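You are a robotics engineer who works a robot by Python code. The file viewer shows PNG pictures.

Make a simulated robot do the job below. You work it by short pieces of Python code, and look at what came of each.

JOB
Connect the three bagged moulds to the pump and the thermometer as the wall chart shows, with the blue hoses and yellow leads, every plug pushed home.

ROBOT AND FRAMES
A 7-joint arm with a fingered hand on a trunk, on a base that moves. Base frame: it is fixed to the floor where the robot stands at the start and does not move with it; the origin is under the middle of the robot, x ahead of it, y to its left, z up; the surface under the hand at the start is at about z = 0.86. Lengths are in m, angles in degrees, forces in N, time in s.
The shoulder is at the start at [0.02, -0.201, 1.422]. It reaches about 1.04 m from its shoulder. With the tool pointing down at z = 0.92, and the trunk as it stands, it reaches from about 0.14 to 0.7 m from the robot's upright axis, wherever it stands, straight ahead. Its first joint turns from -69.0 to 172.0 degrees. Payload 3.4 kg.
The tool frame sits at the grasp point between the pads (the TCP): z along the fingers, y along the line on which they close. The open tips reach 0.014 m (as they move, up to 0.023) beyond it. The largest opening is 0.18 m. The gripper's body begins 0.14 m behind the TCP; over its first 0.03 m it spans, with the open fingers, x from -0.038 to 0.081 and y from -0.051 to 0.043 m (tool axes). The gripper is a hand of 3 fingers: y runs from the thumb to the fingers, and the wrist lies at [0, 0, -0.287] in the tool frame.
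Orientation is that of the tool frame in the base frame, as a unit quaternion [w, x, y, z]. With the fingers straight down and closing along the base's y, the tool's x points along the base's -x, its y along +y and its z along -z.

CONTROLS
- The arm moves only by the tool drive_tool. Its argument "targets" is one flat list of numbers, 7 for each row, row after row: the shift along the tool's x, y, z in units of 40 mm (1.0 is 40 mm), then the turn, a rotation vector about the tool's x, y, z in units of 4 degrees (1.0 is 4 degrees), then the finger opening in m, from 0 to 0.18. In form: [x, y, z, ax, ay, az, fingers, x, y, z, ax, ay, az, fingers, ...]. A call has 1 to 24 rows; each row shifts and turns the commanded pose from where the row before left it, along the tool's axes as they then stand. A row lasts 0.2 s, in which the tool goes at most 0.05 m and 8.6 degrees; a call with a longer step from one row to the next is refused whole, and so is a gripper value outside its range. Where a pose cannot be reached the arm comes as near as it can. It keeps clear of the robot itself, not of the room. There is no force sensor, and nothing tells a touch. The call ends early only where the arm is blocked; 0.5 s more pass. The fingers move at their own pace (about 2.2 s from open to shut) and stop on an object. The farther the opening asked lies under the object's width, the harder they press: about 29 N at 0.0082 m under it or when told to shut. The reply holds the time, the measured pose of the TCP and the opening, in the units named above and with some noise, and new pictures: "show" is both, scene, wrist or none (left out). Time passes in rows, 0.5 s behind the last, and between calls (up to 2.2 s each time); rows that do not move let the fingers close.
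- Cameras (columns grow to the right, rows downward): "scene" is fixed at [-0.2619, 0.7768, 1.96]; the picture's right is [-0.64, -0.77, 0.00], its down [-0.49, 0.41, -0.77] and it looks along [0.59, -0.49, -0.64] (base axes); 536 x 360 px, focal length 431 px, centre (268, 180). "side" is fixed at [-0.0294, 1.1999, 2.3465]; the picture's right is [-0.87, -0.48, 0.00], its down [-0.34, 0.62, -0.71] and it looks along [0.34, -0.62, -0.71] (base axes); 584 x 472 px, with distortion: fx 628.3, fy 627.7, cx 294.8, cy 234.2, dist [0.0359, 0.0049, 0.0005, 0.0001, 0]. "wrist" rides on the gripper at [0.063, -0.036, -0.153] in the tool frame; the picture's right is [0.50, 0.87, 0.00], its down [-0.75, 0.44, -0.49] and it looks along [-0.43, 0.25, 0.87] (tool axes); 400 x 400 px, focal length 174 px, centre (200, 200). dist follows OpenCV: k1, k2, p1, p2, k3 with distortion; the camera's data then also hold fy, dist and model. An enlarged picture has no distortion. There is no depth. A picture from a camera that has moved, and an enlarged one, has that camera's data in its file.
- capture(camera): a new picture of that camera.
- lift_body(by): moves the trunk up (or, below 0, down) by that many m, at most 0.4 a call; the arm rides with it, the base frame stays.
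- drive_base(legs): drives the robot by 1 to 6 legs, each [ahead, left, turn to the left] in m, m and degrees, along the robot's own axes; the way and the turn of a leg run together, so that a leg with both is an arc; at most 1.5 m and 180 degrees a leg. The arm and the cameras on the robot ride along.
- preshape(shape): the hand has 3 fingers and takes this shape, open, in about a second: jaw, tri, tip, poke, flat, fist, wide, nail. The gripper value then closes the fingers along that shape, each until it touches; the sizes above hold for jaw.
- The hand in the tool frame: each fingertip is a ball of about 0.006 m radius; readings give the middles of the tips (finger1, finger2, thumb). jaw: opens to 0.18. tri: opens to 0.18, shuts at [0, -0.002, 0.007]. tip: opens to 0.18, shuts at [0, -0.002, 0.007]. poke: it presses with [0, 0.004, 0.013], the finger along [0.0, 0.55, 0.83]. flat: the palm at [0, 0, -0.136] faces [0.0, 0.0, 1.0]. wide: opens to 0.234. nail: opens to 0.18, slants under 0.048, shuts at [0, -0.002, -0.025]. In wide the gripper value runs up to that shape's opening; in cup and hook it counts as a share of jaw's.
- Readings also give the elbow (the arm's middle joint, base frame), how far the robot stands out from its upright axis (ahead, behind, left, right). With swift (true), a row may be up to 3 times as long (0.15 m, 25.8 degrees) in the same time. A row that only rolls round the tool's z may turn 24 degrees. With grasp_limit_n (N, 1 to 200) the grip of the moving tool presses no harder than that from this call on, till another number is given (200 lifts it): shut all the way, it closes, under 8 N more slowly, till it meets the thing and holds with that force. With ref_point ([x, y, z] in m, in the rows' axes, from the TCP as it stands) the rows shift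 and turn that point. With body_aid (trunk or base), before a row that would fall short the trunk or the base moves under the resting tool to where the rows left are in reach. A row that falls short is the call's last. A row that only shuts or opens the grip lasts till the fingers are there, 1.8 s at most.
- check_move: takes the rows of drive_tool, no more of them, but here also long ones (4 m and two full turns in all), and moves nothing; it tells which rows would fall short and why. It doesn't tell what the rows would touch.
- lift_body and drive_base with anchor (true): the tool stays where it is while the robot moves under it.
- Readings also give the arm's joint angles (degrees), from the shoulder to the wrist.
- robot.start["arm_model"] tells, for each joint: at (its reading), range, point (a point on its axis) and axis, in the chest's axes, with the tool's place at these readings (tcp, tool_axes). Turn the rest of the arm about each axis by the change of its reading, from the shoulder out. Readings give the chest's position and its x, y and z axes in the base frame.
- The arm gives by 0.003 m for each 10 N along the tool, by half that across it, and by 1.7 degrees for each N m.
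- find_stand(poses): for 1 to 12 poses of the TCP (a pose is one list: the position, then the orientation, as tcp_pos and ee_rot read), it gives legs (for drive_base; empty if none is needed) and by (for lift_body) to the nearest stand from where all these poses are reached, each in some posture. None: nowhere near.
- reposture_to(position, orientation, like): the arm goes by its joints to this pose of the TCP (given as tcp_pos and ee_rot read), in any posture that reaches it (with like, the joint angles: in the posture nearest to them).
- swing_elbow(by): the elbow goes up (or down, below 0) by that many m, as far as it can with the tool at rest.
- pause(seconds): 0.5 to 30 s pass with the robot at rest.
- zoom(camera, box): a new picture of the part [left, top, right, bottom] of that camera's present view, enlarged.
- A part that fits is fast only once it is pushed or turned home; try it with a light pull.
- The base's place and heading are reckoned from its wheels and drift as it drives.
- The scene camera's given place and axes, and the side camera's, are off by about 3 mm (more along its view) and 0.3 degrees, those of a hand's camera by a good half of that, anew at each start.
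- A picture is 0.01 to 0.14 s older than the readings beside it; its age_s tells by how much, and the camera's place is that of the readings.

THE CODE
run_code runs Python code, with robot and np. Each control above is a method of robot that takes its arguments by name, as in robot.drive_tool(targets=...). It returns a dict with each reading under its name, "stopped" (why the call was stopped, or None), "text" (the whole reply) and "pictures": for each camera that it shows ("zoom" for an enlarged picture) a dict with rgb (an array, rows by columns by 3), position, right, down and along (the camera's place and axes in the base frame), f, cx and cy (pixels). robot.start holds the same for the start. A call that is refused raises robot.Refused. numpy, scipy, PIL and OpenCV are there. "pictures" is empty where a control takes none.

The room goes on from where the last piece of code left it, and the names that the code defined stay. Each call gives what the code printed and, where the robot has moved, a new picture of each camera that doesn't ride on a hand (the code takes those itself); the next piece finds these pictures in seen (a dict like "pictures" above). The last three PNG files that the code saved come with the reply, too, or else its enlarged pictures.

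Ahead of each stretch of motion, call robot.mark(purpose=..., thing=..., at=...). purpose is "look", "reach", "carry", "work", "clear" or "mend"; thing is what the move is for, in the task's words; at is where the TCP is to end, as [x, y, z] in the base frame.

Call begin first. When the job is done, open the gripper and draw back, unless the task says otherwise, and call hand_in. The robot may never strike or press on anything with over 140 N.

Request:
begin()

```text
The code runs in /workdir/runs/start0.
clock: 0.0
tcp_pos: [0.5874, -0.145, 0.9738]
ee_rot: [0.0, 0.0, 1.0, 0.001]
width: 0.18
shape: jaw
fingertips: [[0.083, 0.0482, 0.007], [-0.083, 0.0486, 0.0066], [-0.0001, -0.0954, 0.0068]]
joint angles: [37.6, 15.2, -35.3, 92.8, 34.8, -114.5, -51.3]
elbow: [0.2709, -0.2834, 1.1393]
trunk travel left (down, up): [-0.528, 0.015]
robot x, y, heading: [-0.0002, -0.0022, -0.2]
stands out: [0.68, 0.256, 0.238, 0.367]
chest position: [0.0028, -0.0044, 1.4213]
chest axes: [[1.0, 0.0, -0.0029], [0.0, 1.0, 0.0031], [0.0029, -0.0031, 1.0]]
at 0 s; pictures: scene, side
```

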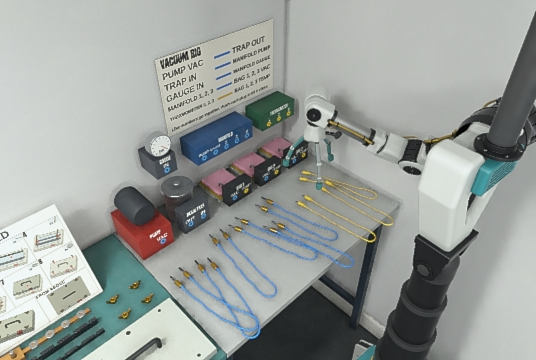

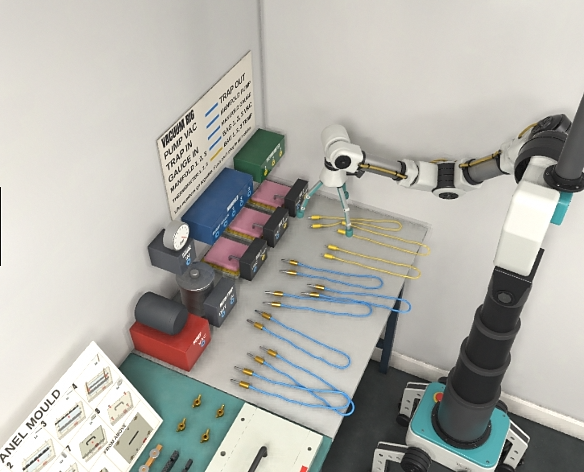

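```python
import numpy as np, cv2
from PIL import Image
print(robot.start.keys())
for k,v in robot.start.items():
    if k!='pictures': print(k, v)
for k,v in robot.start['pictures'].items():
    print(k,{a:b for a,b in v.items() if a!='rgb'})
r=robot.zoom(camera='scene', box=[145,10,295,140])
print(r['text'])
r=robot.zoom(camera='scene', box=[170,85,320,215])
r=robot.zoom(camera='scene', box=[100,130,250,270])
```

```text
dict_keys(['stopped', 'text', 'clock', 'tcp_pos', 'ee_rot', 'width', 'shape', 'fingertips', 'joint angles', 'elbow', 'trunk travel left (down, up)', 'robot x, y, heading', 'stands out', 'chest position', 'chest axes', 'pictures', 'arm_model'])
stopped None
text clock: 0.0
tcp_pos: [0.5874, -0.145, 0.9738]
ee_rot: [0.0, 0.0, 1.0, 0.001]
width: 0.18
shape: jaw
fingertips: [[0.083, 0.0482, 0.007], [-0.083, 0.0486, 0.0066], [-0.0001, -0.0954, 0.0068]]
joint angles: [37.6, 15.2, -35.3, 92.8, 34.8, -114.5, -51.3]
elbow: [0.2709, -0.2834, 1.1393]
trunk travel left (down, up): [-0.528, 0.015]
robot x, y, heading: [-0.0002, -0.0022, -0.2]
stands out: [0.68, 0.256, 0.238, 0.367]
chest position: [0.0028, -0.0044, 1.4213]
chest axes: [[1.0, 0.0, -0.0029], [0.0, 1.0, 0.0031], [0.0029, -0.0031, 1.0]]
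clock 0.0
tcp_pos [0.5874, -0.145, 0.9738]
ee_rot [0.0, 0.0, 1.0, 0.001]
width 0.18
shape jaw
fingertips [[0.083, 0.0482, 0.007], [-0.083, 0.0486, 0.0066], [-0.0001, -0.0954, 0.0068]]
joint angles [37.6, 15.2, -35.3, 92.8, 34.8, -114.5, -51.3]
elbow [0.2709, -0.2834, 1.1393]
trunk travel left (down, up) [-0.528, 0.015]
robot x, y, heading [-0.0002, -0.0022, -0.2]
stands out [0.68, 0.256, 0.238, 0.367]
chest position [0.0028, -0.0044, 1.4213]
chest axes [[1.0, 0.0, -0.0029], [0.0, 1.0, 0.0031], [0.0029, -0.0031, 1.0]]
arm_model {'at': [37.6, 15.2, -35.27, 92.78, 34.82, -114.49, -51.34], 'range': [[-66.0, 170.0], [-23.0, 147.0], [-147.0, 147.0], [2.0, 144.0], [-164.0, 164.0], [-115.0, 115.0], [-172.0, 172.0]], 'point': [[0.0159, -0.1217, 0.001], [0.0159, -0.1966, 0.0012], [0.0841, -0.2272, -0.0868], [0.267, -0.2805, -0.2799], [0.3677, -0.2232, -0.2566], [0.5803, -0.1373, -0.1558], [0.5805, -0.1375, -0.2108]], 'axis': [[0.0, -1.0, 0.0031], [-0.7905, -0.0019, -0.6124], [0.591, -0.2644, -0.7621], [0.3254, -0.7863, 0.5252], [0.7087, 0.5705, 0.4151], [0.6246, -0.7809, 0.0069], [0.0048, -0.005, -1.0]], 'slides': [False, False, False, False, False, False, False], 'tcp': [0.5817, -0.1387, -0.443], 'tool_axes': [[-1.0, 0.0, -0.0048], [0.0, 1.0, -0.005], [0.0048, -0.005, -1.0]]}
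scene {'position': array([-0.2619,  0.7768,  1.96  ]), 'right': array([-0.6427, -0.7661,  0.    ]), 'down': array([-0.492 ,  0.4128, -0.7665]), 'along': array([ 0.5872, -0.4927, -0.6422]), 'f': 430.7, 'cx': 268.0, 'cy': 180.0, 'age_s': 0.096}
wrist {'position': array([ 0.5245, -0.1814,  1.1269]), 'right': array([-0.5009,  0.8655,  0.0014]), 'down': array([0.7533, 0.4351, 0.4931]), 'along': array([ 0.4262,  0.2481, -0.87  ]), 'f': 174.4, 'cx': 200.0, 'cy': 200.0, 'age_s': 0.09}
side {'position': array([-0.0294,  1.1999,  2.3465]), 'right': array([-0.8745, -0.485 ,  0.    ]), 'down': array([-0.3422,  0.617 , -0.7087]), 'along': array([ 0.3437, -0.6198, -0.7055]), 'f': 628.3, 'cx': 294.8, 'cy': 234.2, 'fy': 627.7, 'dist': array([0.0359, 0.0049, 0.0005, 0.0001, 0.    ]), 'model': 'radial', 'age_s': 0.103}
2.77 times; it has an f, cx and cy of its own
at 0 s; pictures: 002_zoom.png, 003_zoom.png, 004_zoom.png
```

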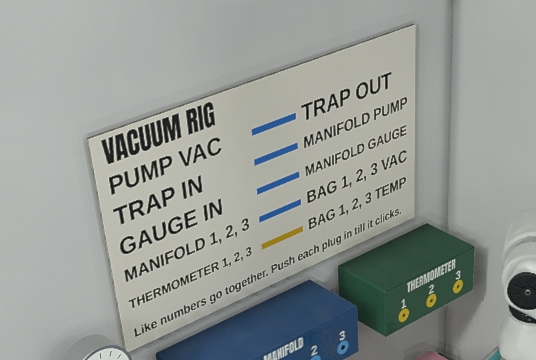

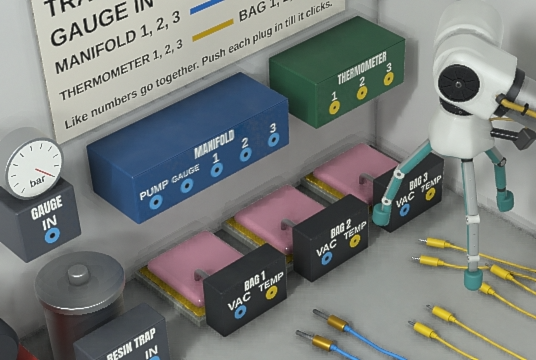

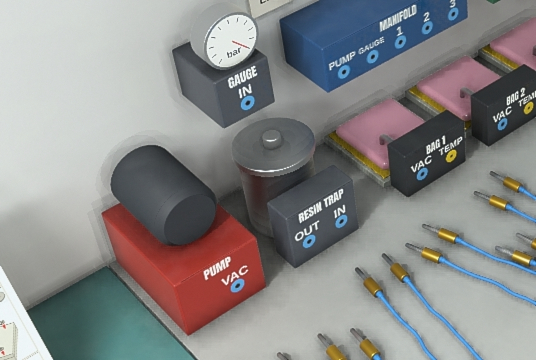

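```python
def save(p,name,scale=1):
    im=Image.fromarray(p['rgb'])
    if scale!=1: im=im.resize((int(im.width*scale),int(im.height*scale)),Image.LANCZOS)
    im.save(name)
z1=robot.zoom(camera='side', box=[215,240,425,425])['pictures']['zoom']; save(z1,'a.png',2)
z2=robot.zoom(camera='side', box=[285,190,445,300])['pictures']['zoom']; save(z2,'b.png',2)
w=robot.capture(camera='wrist')['pictures']['wrist']; save(w,'c.png',2)
print({a:b for a,b in z1.items() if a!='rgb'}, z1['rgb'].shape)
```

```text
{'position': array([-0.0294,  1.1999,  2.3465]), 'right': array([-0.8745, -0.485 ,  0.    ]), 'down': array([-0.3422,  0.617 , -0.7087]), 'along': array([ 0.3437, -0.6198, -0.7055]), 'f': 1617.4, 'cx': 227.2, 'cy': -15.0, 'age_s': 0.103} (475, 584, 3)
at 0 s; pictures: a.png, b.png, c.png
```

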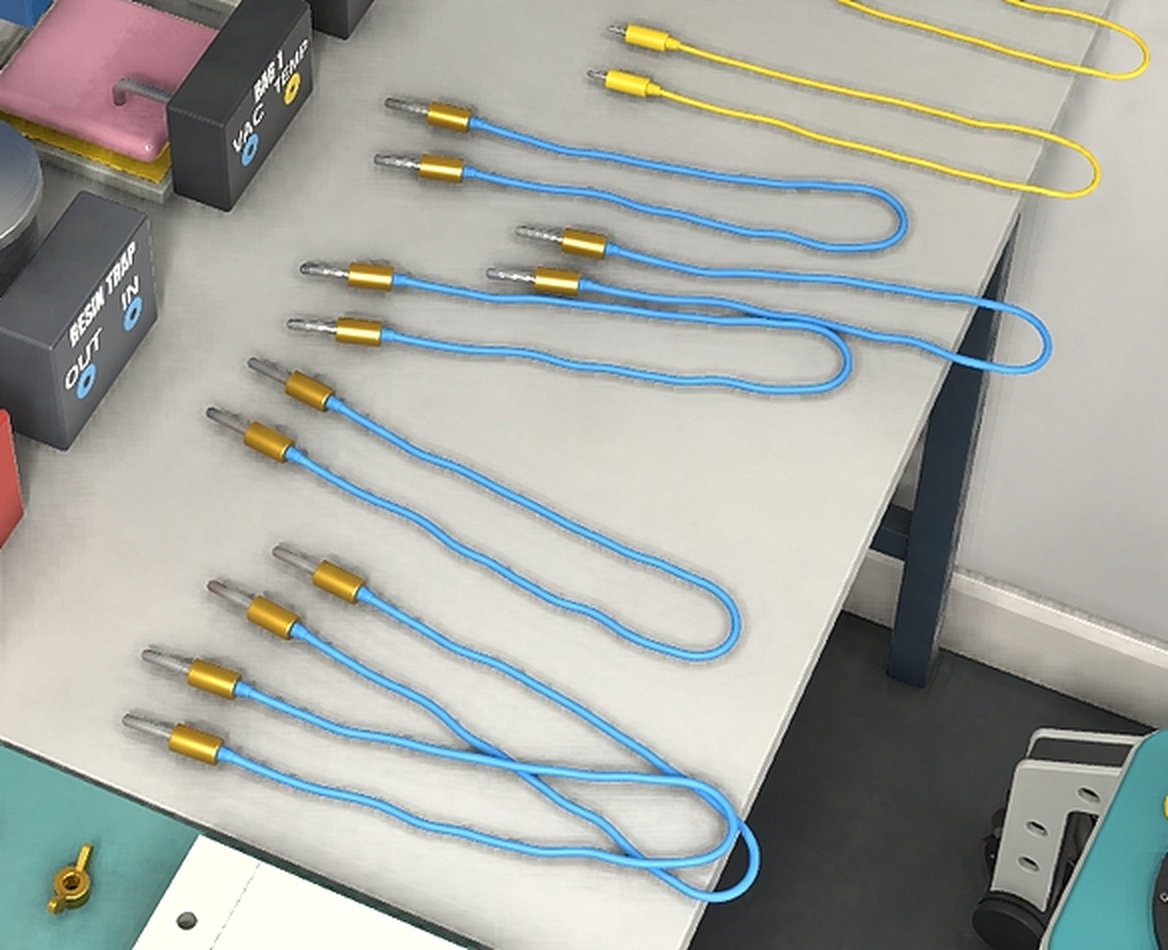

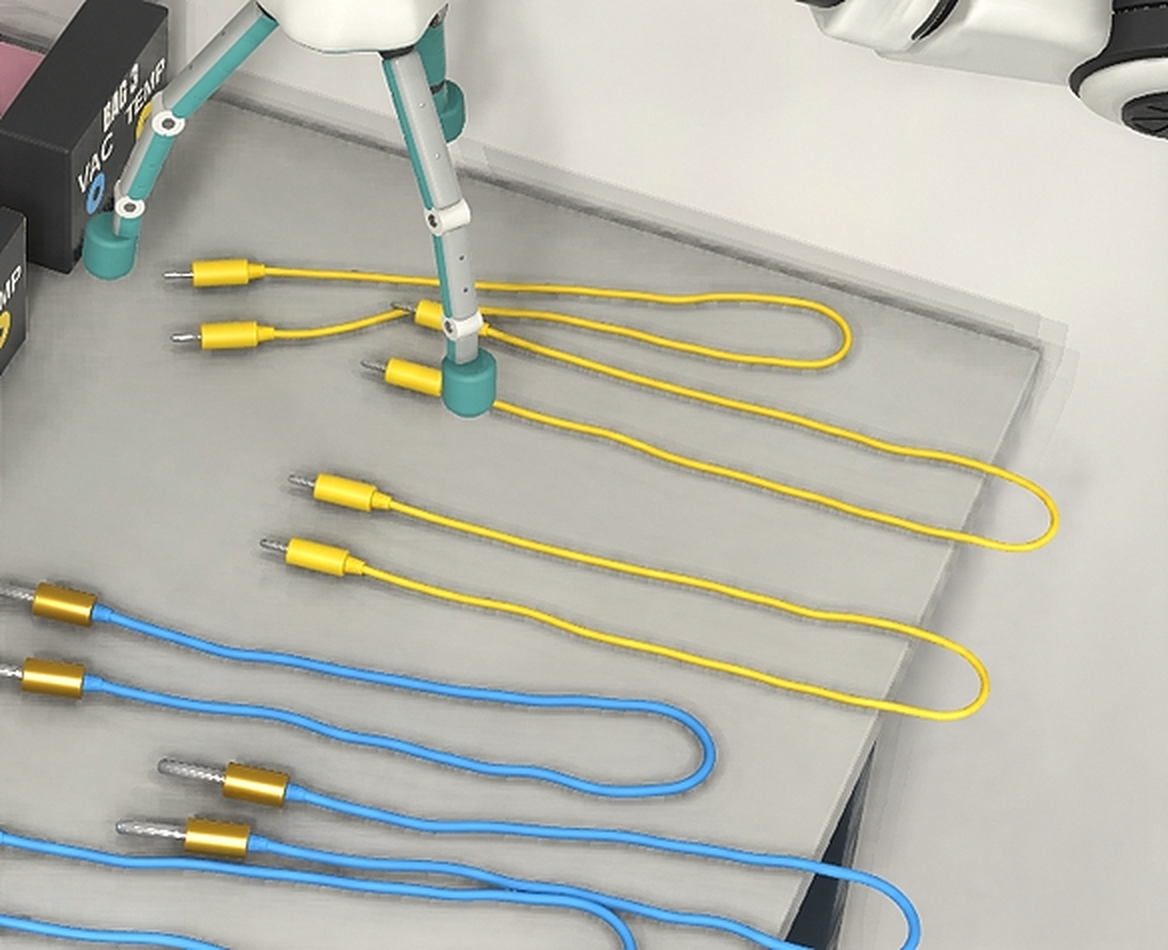

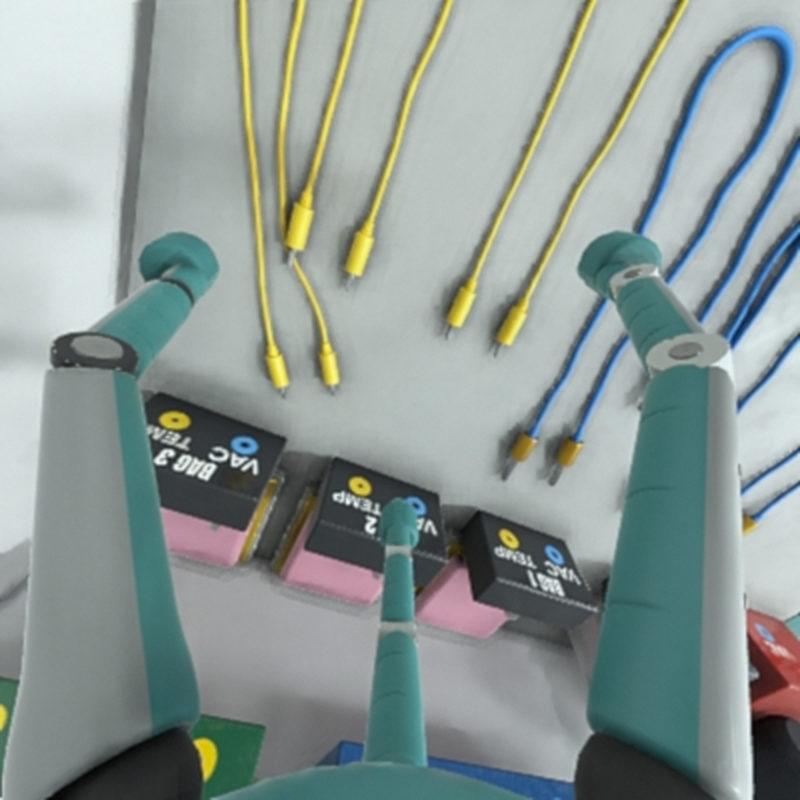

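```python
from scipy.spatial.transform import Rotation as Rot
def ray(p,u,v):
    x=(u-p['cx'])/p['f']; y=(v-p['cy'])/p.get('fy',p['f'])
    if 'dist' in p:
        K=np.array([[p['f'],0,p['cx']],[0,p.get('fy',p['f']),p['cy']],[0,0,1]])
        x,y=cv2.undistortPoints(np.array([[[u,v]]],float),K,np.array(p['dist'],float))[0,0]
    d=p['right']*x+p['down']*y+p['along']
    return np.array(p['position']),d/np.linalg.norm(d)
def proj(p,P):
    d=np.array(P)-p['position']
    x,y,z=d@p['right'],d@p['down'],d@p['along']
    x/=z;y/=z
    if 'dist' in p:
        k1,k2,p1,p2,k3=p['dist']; r2=x*x+y*y; s=1+k1*r2+k2*r2*r2+k3*r2**3
        x,y=x*s+2*p1*x*y+p2*(r2+2*x*x), y*s+p1*(r2+2*y*y)+2*p2*x*y
    return np.array([p['cx']+p['f']*x,p['cy']+p.get('fy',p['f'])*y])
def tri(rays):
    A=np.zeros((3,3));b=np.zeros(3)
    for o,d in rays:
        M=np.eye(3)-np.outer(d,d);A+=M;b+=M@o
    P=np.linalg.solve(A,b)
    return P,[np.linalg.norm((np.eye(3)-np.outer(d,d))@(P-o)) for o,d in rays]
def onplane(r,axis,val):
    o,d=r; return o+d*(val-o[axis])/d[axis]
def Z(cam,box):
    return robot.zoom(camera=cam,box=[float(b) for b in box])['pictures']['zoom']
def grid(pics,name,cols=2,scale=1):
    ims=[p['rgb'] if isinstance(p,dict) else p for p in pics]
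    h=max(i.shape[0] for i in ims);w=max(i.shape[1] for i in ims)
    rows=(len(ims)+cols-1)//cols
    G=np.zeros((rows*h,cols*w,3),np.uint8)
    for k,i in enumerate(ims):
        G[(k//cols)*h:(k//cols)*h+i.shape[0],(k%cols)*w:(k%cols)*w+i.shape[1]]=i
    im=Image.fromarray(G)
    if scale!=1: im=im.resize((int(im.width*scale),int(im.height*scale)),Image.LANCZOS)
    im.save(name)
sc=[Z('scene',b) for b in ([140,195,229,255],[145,130,234,190],[205,100,294,160],[220,148,309,208])]
grid(sc,'a.png')
sd=[Z('side',b) for b in ([160,280,257,359],[165,205,262,284],[215,150,312,229],[230,195,327,274])]
grid(sd,'b.png')
for p in sc+sd: print(p['rgb'].shape,p['f'],p['cx'],p['cy'])
```

```text
(360, 536, 3) 2584.4 769.0 -90.0
(360, 536, 3) 2584.4 739.0 300.0
(360, 536, 3) 2584.4 379.0 480.0
(360, 536, 3) 2584.4 289.0 192.0
(475, 584, 3) 3777.8 810.0 -275.0
(475, 584, 3) 3774.0 779.6 175.6
(475, 584, 3) 3777.8 480.1 506.2
(475, 584, 3) 3774.0 389.6 235.4
at 0 s; pictures: a.png, b.png
```

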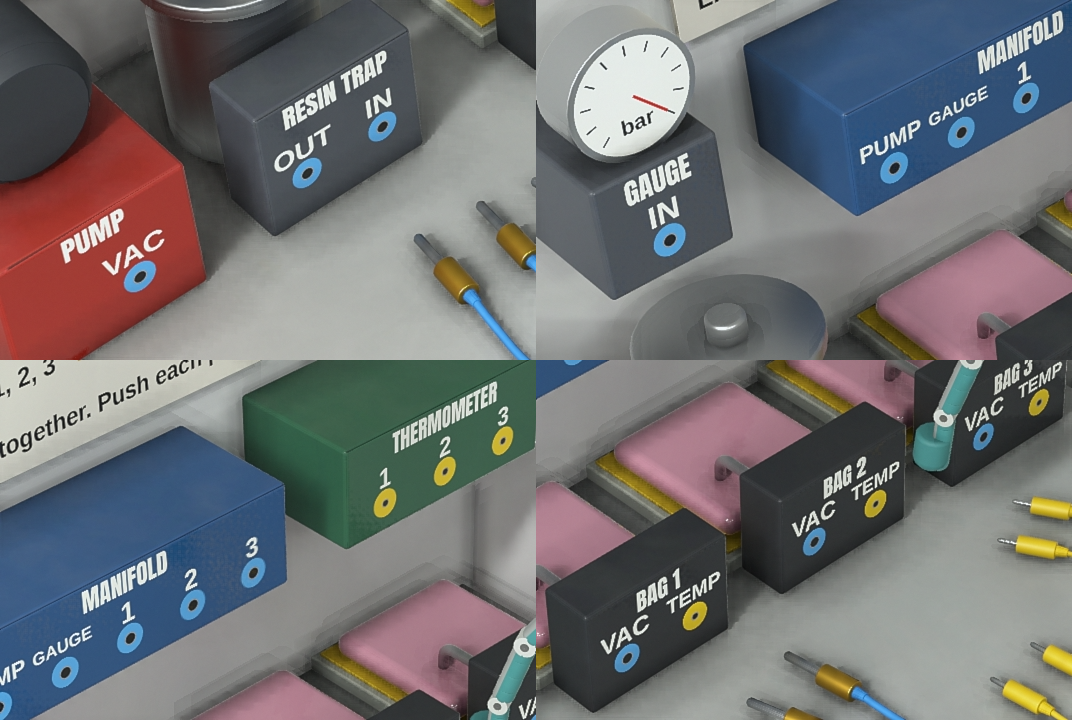

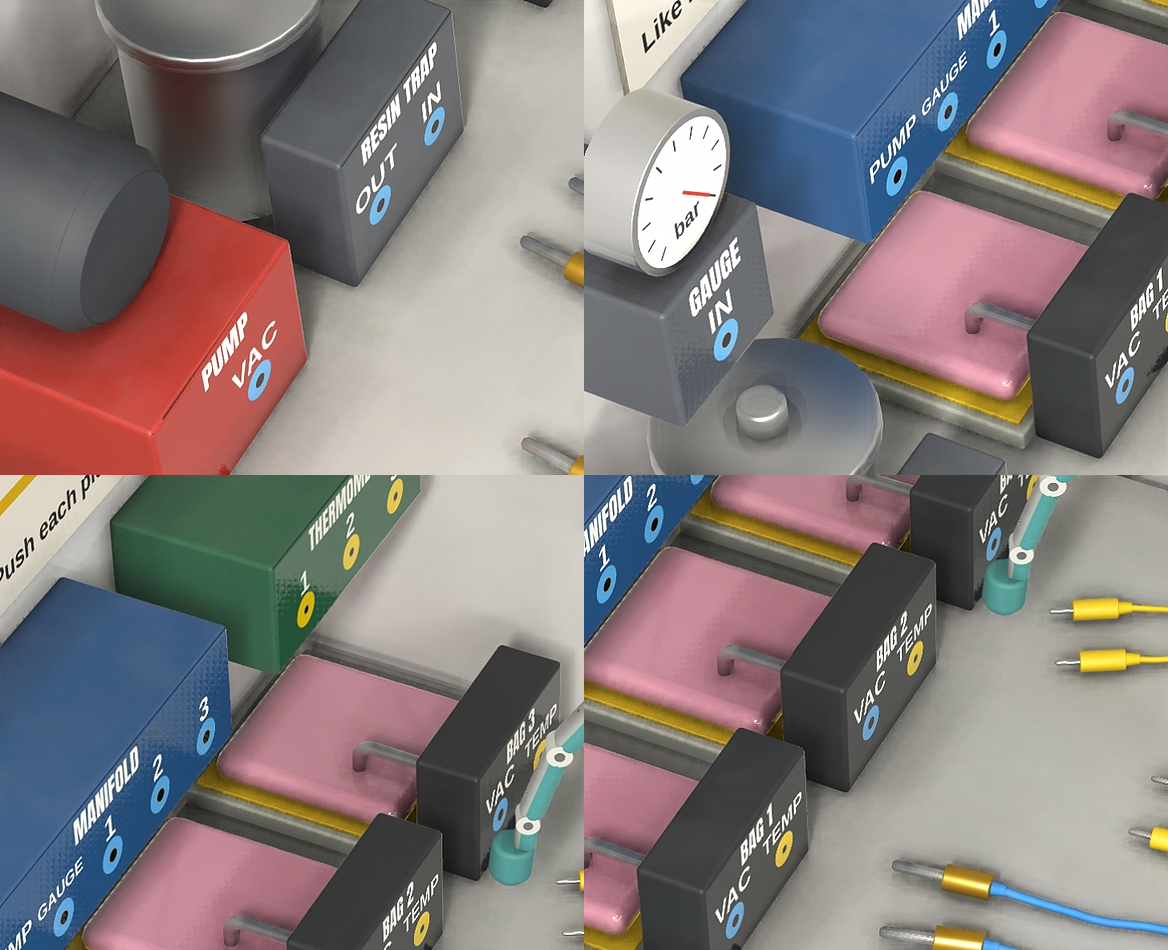

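```python
from scipy import ndimage as ndi
def ringmask(rgb,kind):
    h=cv2.cvtColor(rgb,cv2.COLOR_RGB2HSV).astype(int)
    if kind=='b': return (h[...,0]>92)&(h[...,0]<112)&(h[...,1]>90)&(h[...,2]>150)
    return (h[...,0]>18)&(h[...,0]<36)&(h[...,1]>110)&(h[...,2]>130)
def ring(p,u,v,kind,R=30):
    m=ringmask(p['rgb'],kind)
    yy,xx=np.mgrid[:m.shape[0],:m.shape[1]]
    m&=((xx-u)**2+(yy-v)**2<R*R)
    m=ndi.binary_fill_holes(ndi.binary_closing(m,iterations=1))
    l,n=ndi.label(m)
    if n==0: return None
    k=1+np.argmax(ndi.sum(m,l,range(1,n+1)))
    c=max(cv2.findContours((l==k).astype(np.uint8),cv2.RETR_EXTERNAL,cv2.CHAIN_APPROX_NONE)[0],key=len)
    e=cv2.fitEllipse(c)
    return np.array(e[0]),e[1],e[2]
obs={
'pump':('b',(0,140,276),(0,259,380)),
'tout':('b',(0,307,173),(0,380,205)),
'tin':('b',(0,382,126),(0,434,126)),
'gauge':('b',(1,133,239),(1,142,340)),
'mp':('b',(1,358,167),(1,313,176)),
'mg':('b',(1,425,132),(1,364,111)),
'm1':('b',(1,490,98),(1,412,50)),
'm2':('b',(2,192,245),(2,160,320)),
'm3':('b',(2,253,212),(2,206,261)),
't1':('y',(2,385,143),(2,306,133)),
't2':('y',(2,445,111),(2,351,76)),
't3':('y',(2,502,80),(2,395,21)),
'v1':('b',(3,91,297),(3,151,444)),
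'y1':('y',(3,159,255),(3,200,373)),
'v2':('b',(3,278,181),(3,286,246)),
'y2':('y',(3,339,144),(3,331,183)),
'v3':('b',(3,447,76),(3,409,68)),
'y3':('y',(3,503,41),None)}
S0={};rays0={}
for k,(kind,a,b) in obs.items():
    ra=ring(sc[a[0]],a[1],a[2],kind); rs=[ray(sc[a[0]],*ra[0])]
    if b:
        rb=ring(sd[b[0]],b[1],b[2],kind); rs.append(ray(sd[b[0]],*rb[0]))
        P,e=tri(rs)
    else: P=onplane(rs[0],2,S0['v3'][2]);e=0
    S0[k]=P;rays0[k]=rs
    print(k,P.round(4),np.round(e,4),np.round(ra[0]-a[1:],1),np.round(ra[1],1), 'dia',round(ra[1][1]/2584*np.dot(P-sc[0]['position'],sc[0]['along']),4))
wz=[Z('wrist',b) for b in ([60,180,160,280],[145,215,245,315],[215,235,315,335],[310,280,400,370],[110,150,210,250],[130,80,230,180])]
grid(wz,'a.png',3)
```

```text
pump [0.6907 0.427  0.8989] [0.0002 0.0002] [-0.5  0. ] [20.9 35.3] dia 0.0193
tout [0.6981 0.3152 0.8998] [0.0004 0.0004] [-0.3 -0.5] [21.  34.9] dia 0.0199
tin [0.7014 0.2621 0.9006] [0.0004 0.0004] [-0.3  0. ] [20.4 33.7] dia 0.0196
gauge [0.7865 0.3253 1.0866] [0.0001 0.0001] [0.2 0.3] [26.2 36.6] dia 0.0198
mp [0.7961 0.1774 1.0581] [0.0002 0.0002] [-0.5  0.4] [23.1 34.1] dia 0.0197
mg [0.8    0.1276 1.0578] [0.0003 0.0003] [-0.1 -0.2] [22.1 33.3] dia 0.0196
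m1 [0.8026 0.0789 1.0588] [0.0003 0.0003] [-0.5 -0.5] [21.5 32.8] dia 0.0196
m2 [0.8057 0.0297 1.0593] [0.0003 0.0003] [ 0.1 -0.6] [20.7 32.5] dia 0.0198
m3 [ 0.8089 -0.0195  1.0596] [0.0004 0.0004] [-0.3  0.3] [20.1 32. ] dia 0.0198
t1 [ 0.816  -0.132   1.0608] [0.0004 0.0004] [-0.4 -0.6] [18.3 30.8] dia 0.0197
t2 [ 0.8195 -0.1859  1.0612] [0.0006 0.0006] [-0.5 -0.2] [17.5 30.6] dia 0.0199
t3 [ 0.8226 -0.2394  1.062 ] [0.0006 0.0006] [0.1 0.2] [16.9 30. ] dia 0.0199
v1 [0.7108 0.1191 0.8968] [0.0005 0.0005] [-0.5  0.5] [18.2 31.4] dia 0.0192
y1 [0.7145 0.0639 0.8971] [0.0007 0.0007] [-0.6  0.4] [17.7 31.2] dia 0.0194
v2 [ 0.7211 -0.0382  0.8984] [0.0008 0.0008] [-0.2  0.2] [16.3 29.5] dia 0.0189
y2 [ 0.7246 -0.0931  0.8991] [0.0008 0.0008] [ 0.  -0.8] [15.9 29.3] dia 0.0192
v3 [ 0.731  -0.1949  0.9006] [0.0006 0.0006] [-0.1  0.2] [14.6 27.8] dia 0.0188
y3 [ 0.7357 -0.2513  0.9006] 0 [-0.6  0.7] [14.3 28. ] dia 0.0192
at 0 s; pictures: a.png
```

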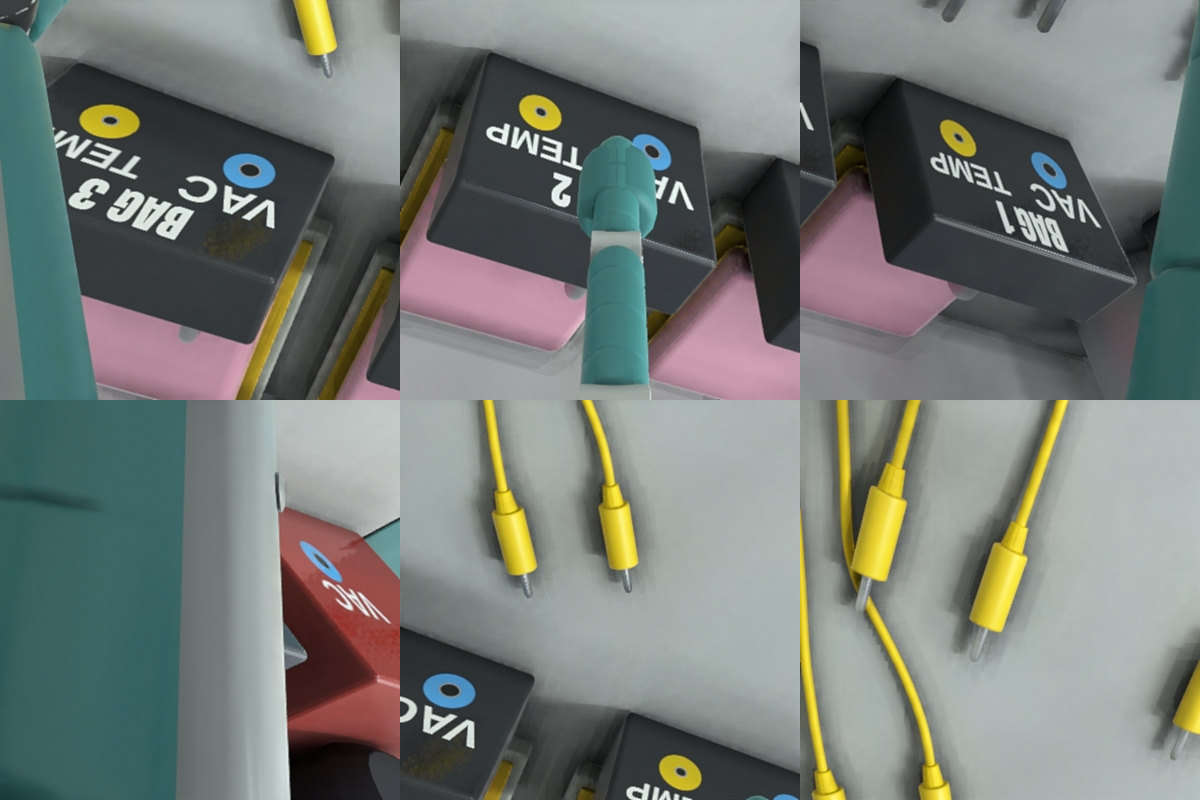

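```python
a=Z('side',[285,165,382,244]); b=Z('scene',[270,130,359,195]); 
c=Z('wrist',[55,100,125,170]); d=Z('wrist',[275,100,345,170]);e=Z('wrist',[165,235,235,305])
grid([a,b],'a.png',2,1.3); grid([c,d,e],'b.png',3)
hs,hc,hw=a,b,(c,d,e)
f=Z('side',[280,90,560,260]); save(f,'c.png',2)
```

```text
at 0 s; pictures: a.png, b.png, c.png
```

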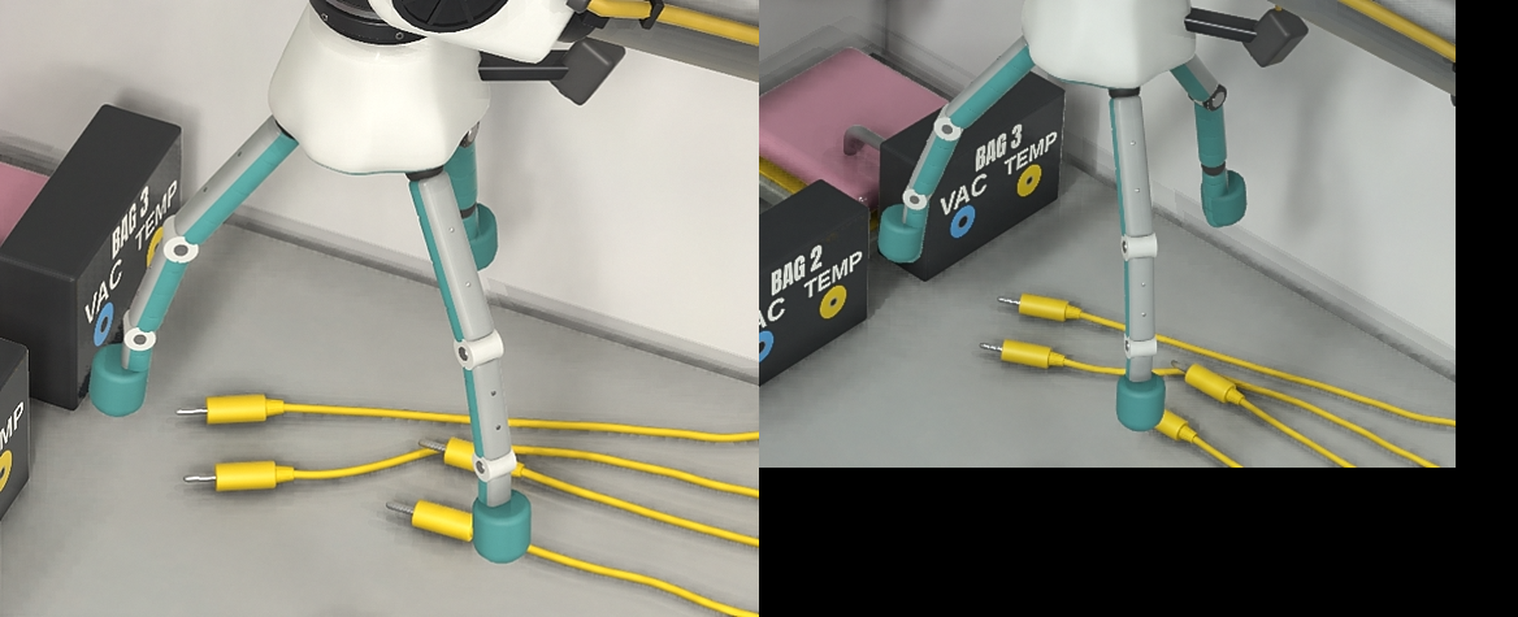

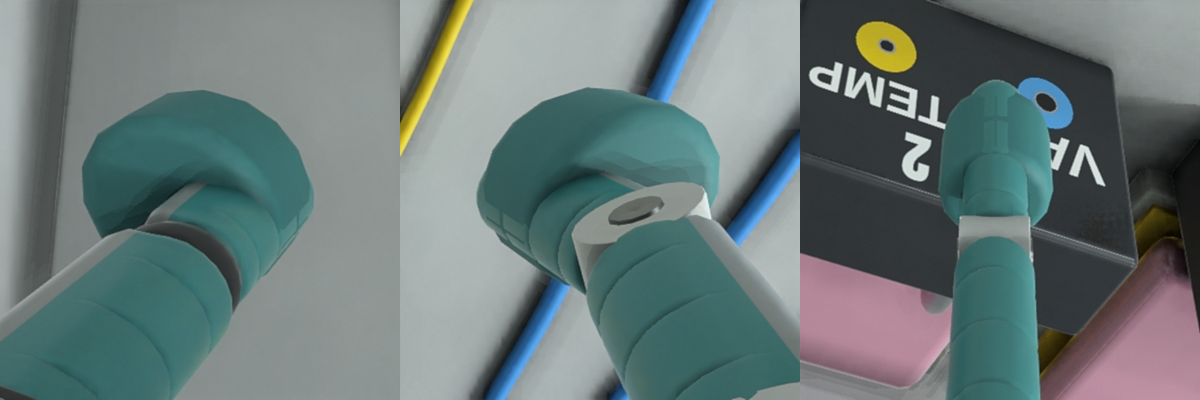

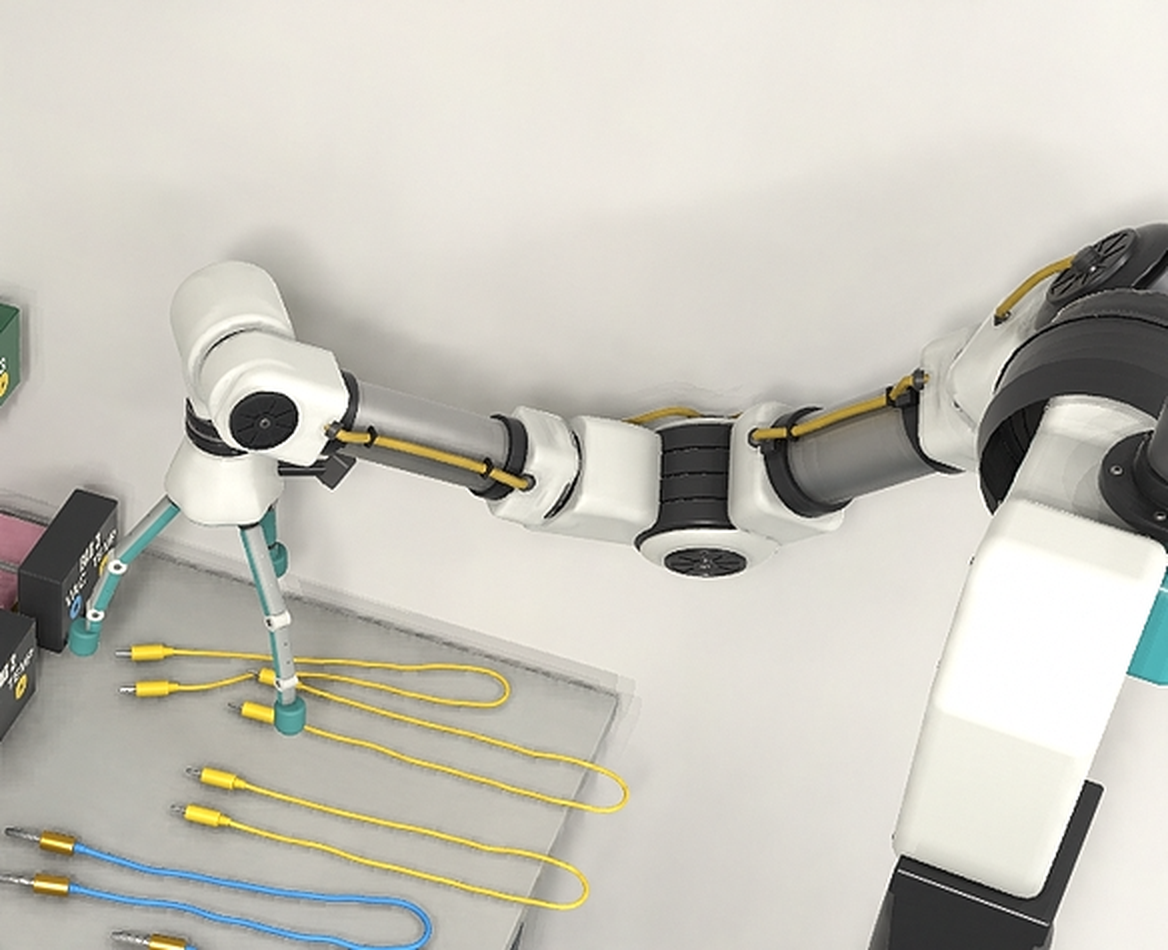

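```python
def Rq(q): return Rot.from_quat([q[1],q[2],q[3],q[0]]).as_matrix()
st=robot.start
R0=Rq(st['ee_rot']); p0=np.array(st['tcp_pos'])
tips=[p0+R0@np.array(t) for t in st['fingertips']]
def draw(p,pts,r=0.006,col=(255,0,0),im=None):
    im=p['rgb'].copy() if im is None else im
    for P in pts:
        uv=proj(p,P); dz=(P-p['position'])@p['along']
        if dz<=0: continue
        cv2.circle(im,tuple(int(round(x*16)) for x in uv),int(r*p['f']/dz*16),col,1,cv2.LINE_AA,4)
        cv2.circle(im,tuple(int(round(x*16)) for x in uv),16,col,-1,cv2.LINE_AA,4)
    return im
grid([draw(hs,tips),draw(hc,tips)],'a.png',2,1.3); grid([draw(p,tips) for p in hw],'b.png',3)
ps=[Z('side',b) for b in ([225,335,322,414],[240,290,337,369],[265,250,362,329],[298,205,395,284])]
grid(ps,'c.png')
```

```text
at 0 s; pictures: a.png, b.png, c.png
```

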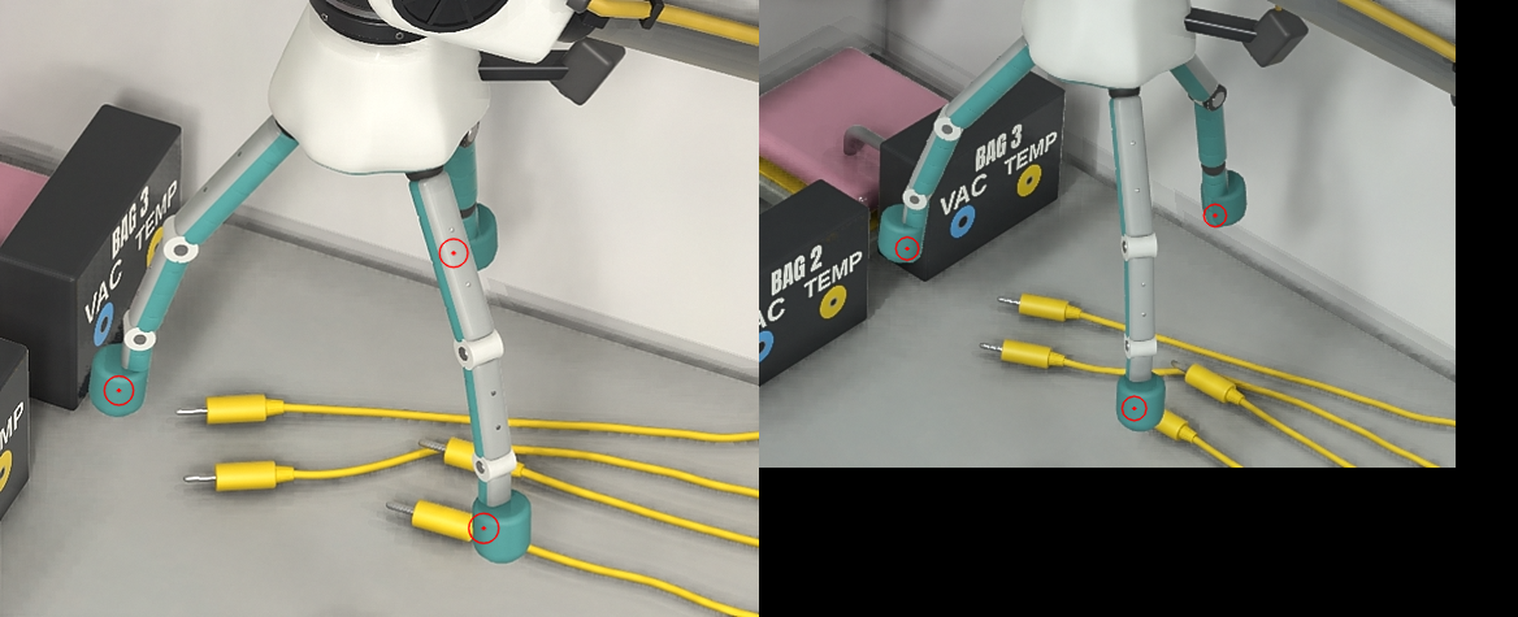

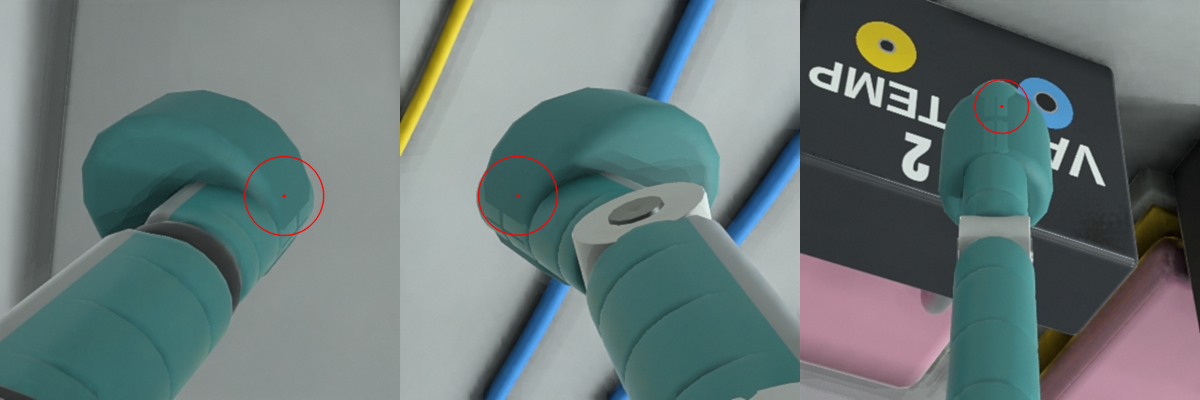

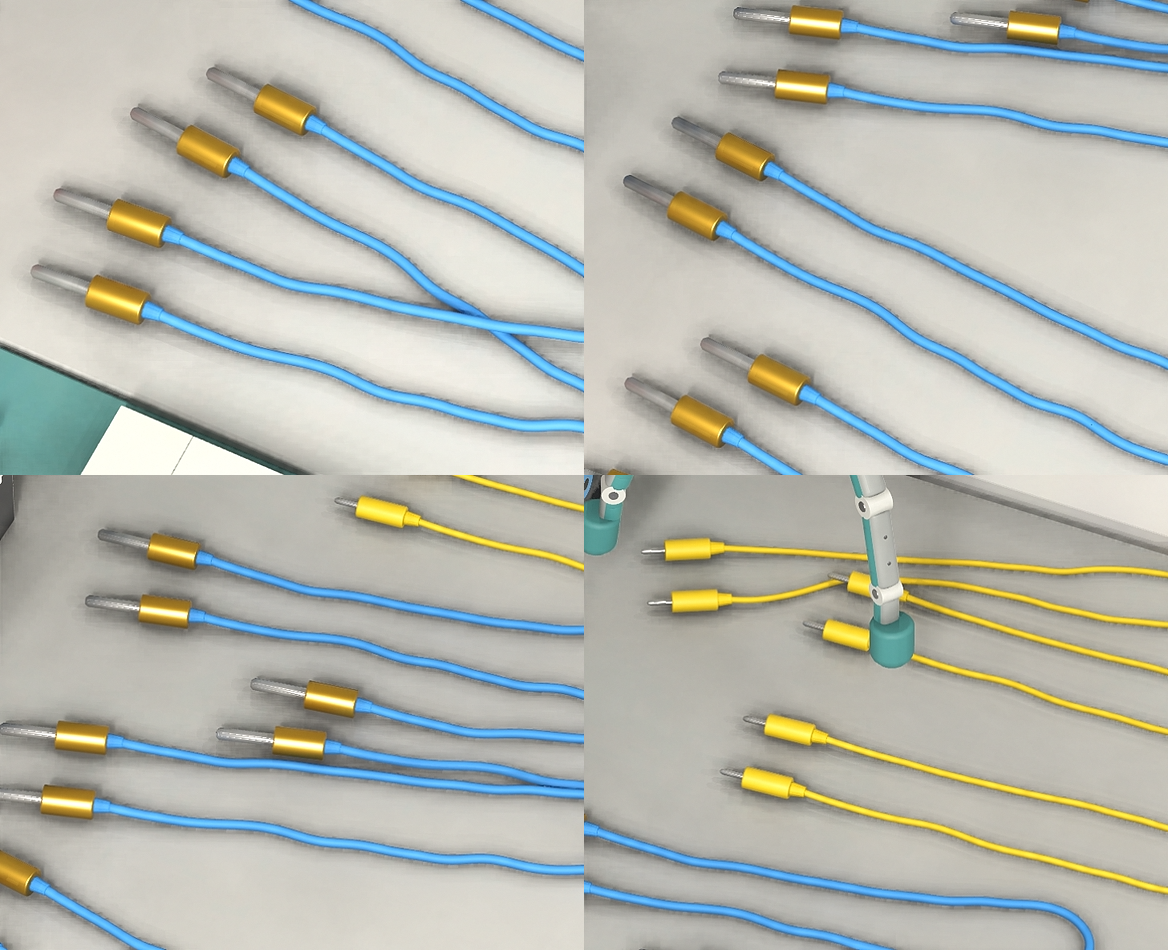

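```python
W0=robot.capture(camera='wrist')['pictures']['wrist']
SC0=robot.capture(camera='scene')['pictures']['scene']
SD0=robot.capture(camera='side')['pictures']['side']
def Zat(cam,P,base,half=None):
    uv=proj(base,P)
    W,H={'scene':(536,360),'side':(584,472),'wrist':(400,400)}[cam]
    hw_=W/12 if half is None else half
    hh=hw_*H/W
    u=min(max(uv[0],hw_),W-hw_); v=min(max(uv[1],hh),H-hh)
    return Z(cam,[u-hw_,v-hh,u+hw_,v+hh])
ims=[];wobs={}
for k in ['y3','v3','y2','y1','v1','pump','t1','t3']:
    p=Zat('wrist',S0[k],W0)
    uv=proj(p,S0[k]); r=ring(p,uv[0],uv[1],obs[k][0],R=80)
    im=draw(p,[S0[k]],0.01)
    if r is not None:
        cv2.ellipse(im,(tuple(r[0]),r[1],r[2]),(0,255,0),1); wobs[k]=(p,r[0])
        print(k,uv.round(1),r[0].round(1),np.round(r[1],1))
    ims.append(im)
grid(ims,'a.png',4)
```

```text
y3 [199.9 200. ] [170.3 195.4] [48.7 88.7]
v3 [200.2 200. ] [162.7 194.4] [48.6 76.6]
y2 [200.1 200. ] [162.5 195.7] [45.8 66.5]
y1 [199.9 200. ] [168.8 198.9] [33.5 67. ]
v1 [200.  199.9] [171.2 199.4] [28.9 67.8]
pump [303.4 200. ] [293.5 207.4] [14.4 73.4]
t1 [200.1 324.5] [183.  282.5] [44. 99.]
t3 [-34.5 235.3] [  4.7 174.1] [ 9.7 26.8]
at 0 s; pictures: a.png
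```

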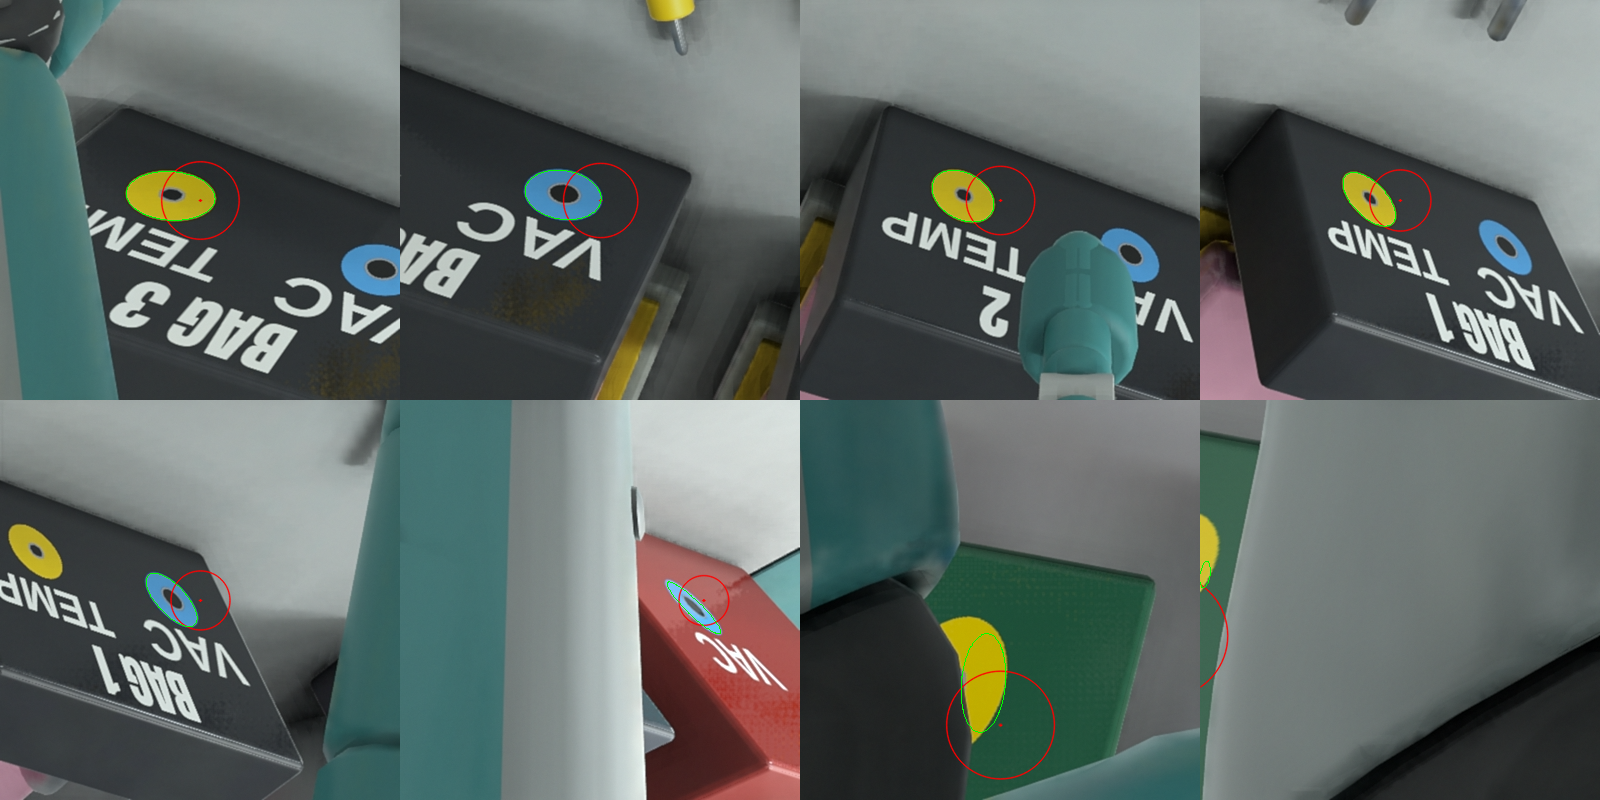

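```python
for k in ['t1','t3']: wobs.pop(k)
# rough plug body centres from side zooms
cl={'A1':(0,116,298),'A2':(0,137,222),'B1':(0,207,150),'B2':(0,284,108),'C1':(1,111,215),'C2':(1,159,156),
'D1':(1,219,87),'D2':(1,232,22),'E1':(2,300,267),'E2':(2,332,223),'F1':(2,167,135),'F2':(2,174,75),
'K1':(3,183,307),'K2':(3,206,253),'L1':(3,262,158),'L2':(3,283,110),'M1':(3,111,126),'M2':(3,104,74)}
P0={k:onplane(ray(ps[i],u,v),2,0.867) for k,(i,u,v) in cl.items()}
def bodymask(rgb,kind):
    h=cv2.cvtColor(rgb,cv2.COLOR_RGB2HSV).astype(int)
    if kind=='b': return (h[...,0]>10)&(h[...,0]<34)&(h[...,1]>80)&(h[...,2]>50)
    return (h[...,0]>16)&(h[...,0]<36)&(h[...,1]>80)&(h[...,2]>90)
def crop(p,P,h,scale=1):
    uv=proj(p,P); x0=int(round(uv[0]))-h; y0=int(round(uv[1]))-h
    M=np.array([[scale,0,-x0*scale+(scale-1)/2],[0,scale,-y0*scale+(scale-1)/2]],float)
    q=dict(p); q['rgb']=cv2.warpAffine(p['rgb'],M,(int(2*h*scale),int(2*h*scale)),flags=cv2.INTER_CUBIC)
    q['f']=p['f']*scale; q['cx']=p['cx']*scale+M[0,2]; q['cy']=p['cy']*scale+M[1,2]
    if 'fy' in q: q['fy']=p['fy']*scale
    return q
PP={}
for k,P in P0.items():
    PP[k]={'scene':Zat('scene',P,SC0),'side':Zat('side',P,SD0),'wrist':Zat('wrist',P,W0)}
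    print(k,P.round(3))
grid([crop(PP[k]['scene'],P0[k],90,1.5) for k in P0],'a.png',6)
grid([crop(PP[k]['side'],P0[k],90,1.5) for k in P0],'b.png',6)
grid([PP[k]['wrist'] for k in ['F1','F2','K1','K2','L1','L2','M1','M2']],'c.png',4)
```

```text
A1 [0.532 0.467 0.867]
A2 [0.545 0.429 0.867]
B1 [0.537 0.38  0.867]
B2 [0.518 0.343 0.867]
C1 [0.601 0.282 0.867]
C2 [0.599 0.24  0.867]
D1 [0.595 0.188 0.867]
D2 [0.61  0.149 0.867]
E1 [0.512 0.098 0.867]
E2 [0.511 0.064 0.867]
F1 [0.614 0.053 0.867]
F2 [0.632 0.014 0.867]
K1 [ 0.548 -0.065  0.867]
K2 [ 0.556 -0.107  0.867]
L1 [ 0.561 -0.188  0.867]
L2 [ 0.568 -0.229  0.867]
M1 [ 0.647 -0.17   0.867]
M2 [ 0.67  -0.206  0.867]
at 0 s; pictures: a.png, b.png, c.png
```

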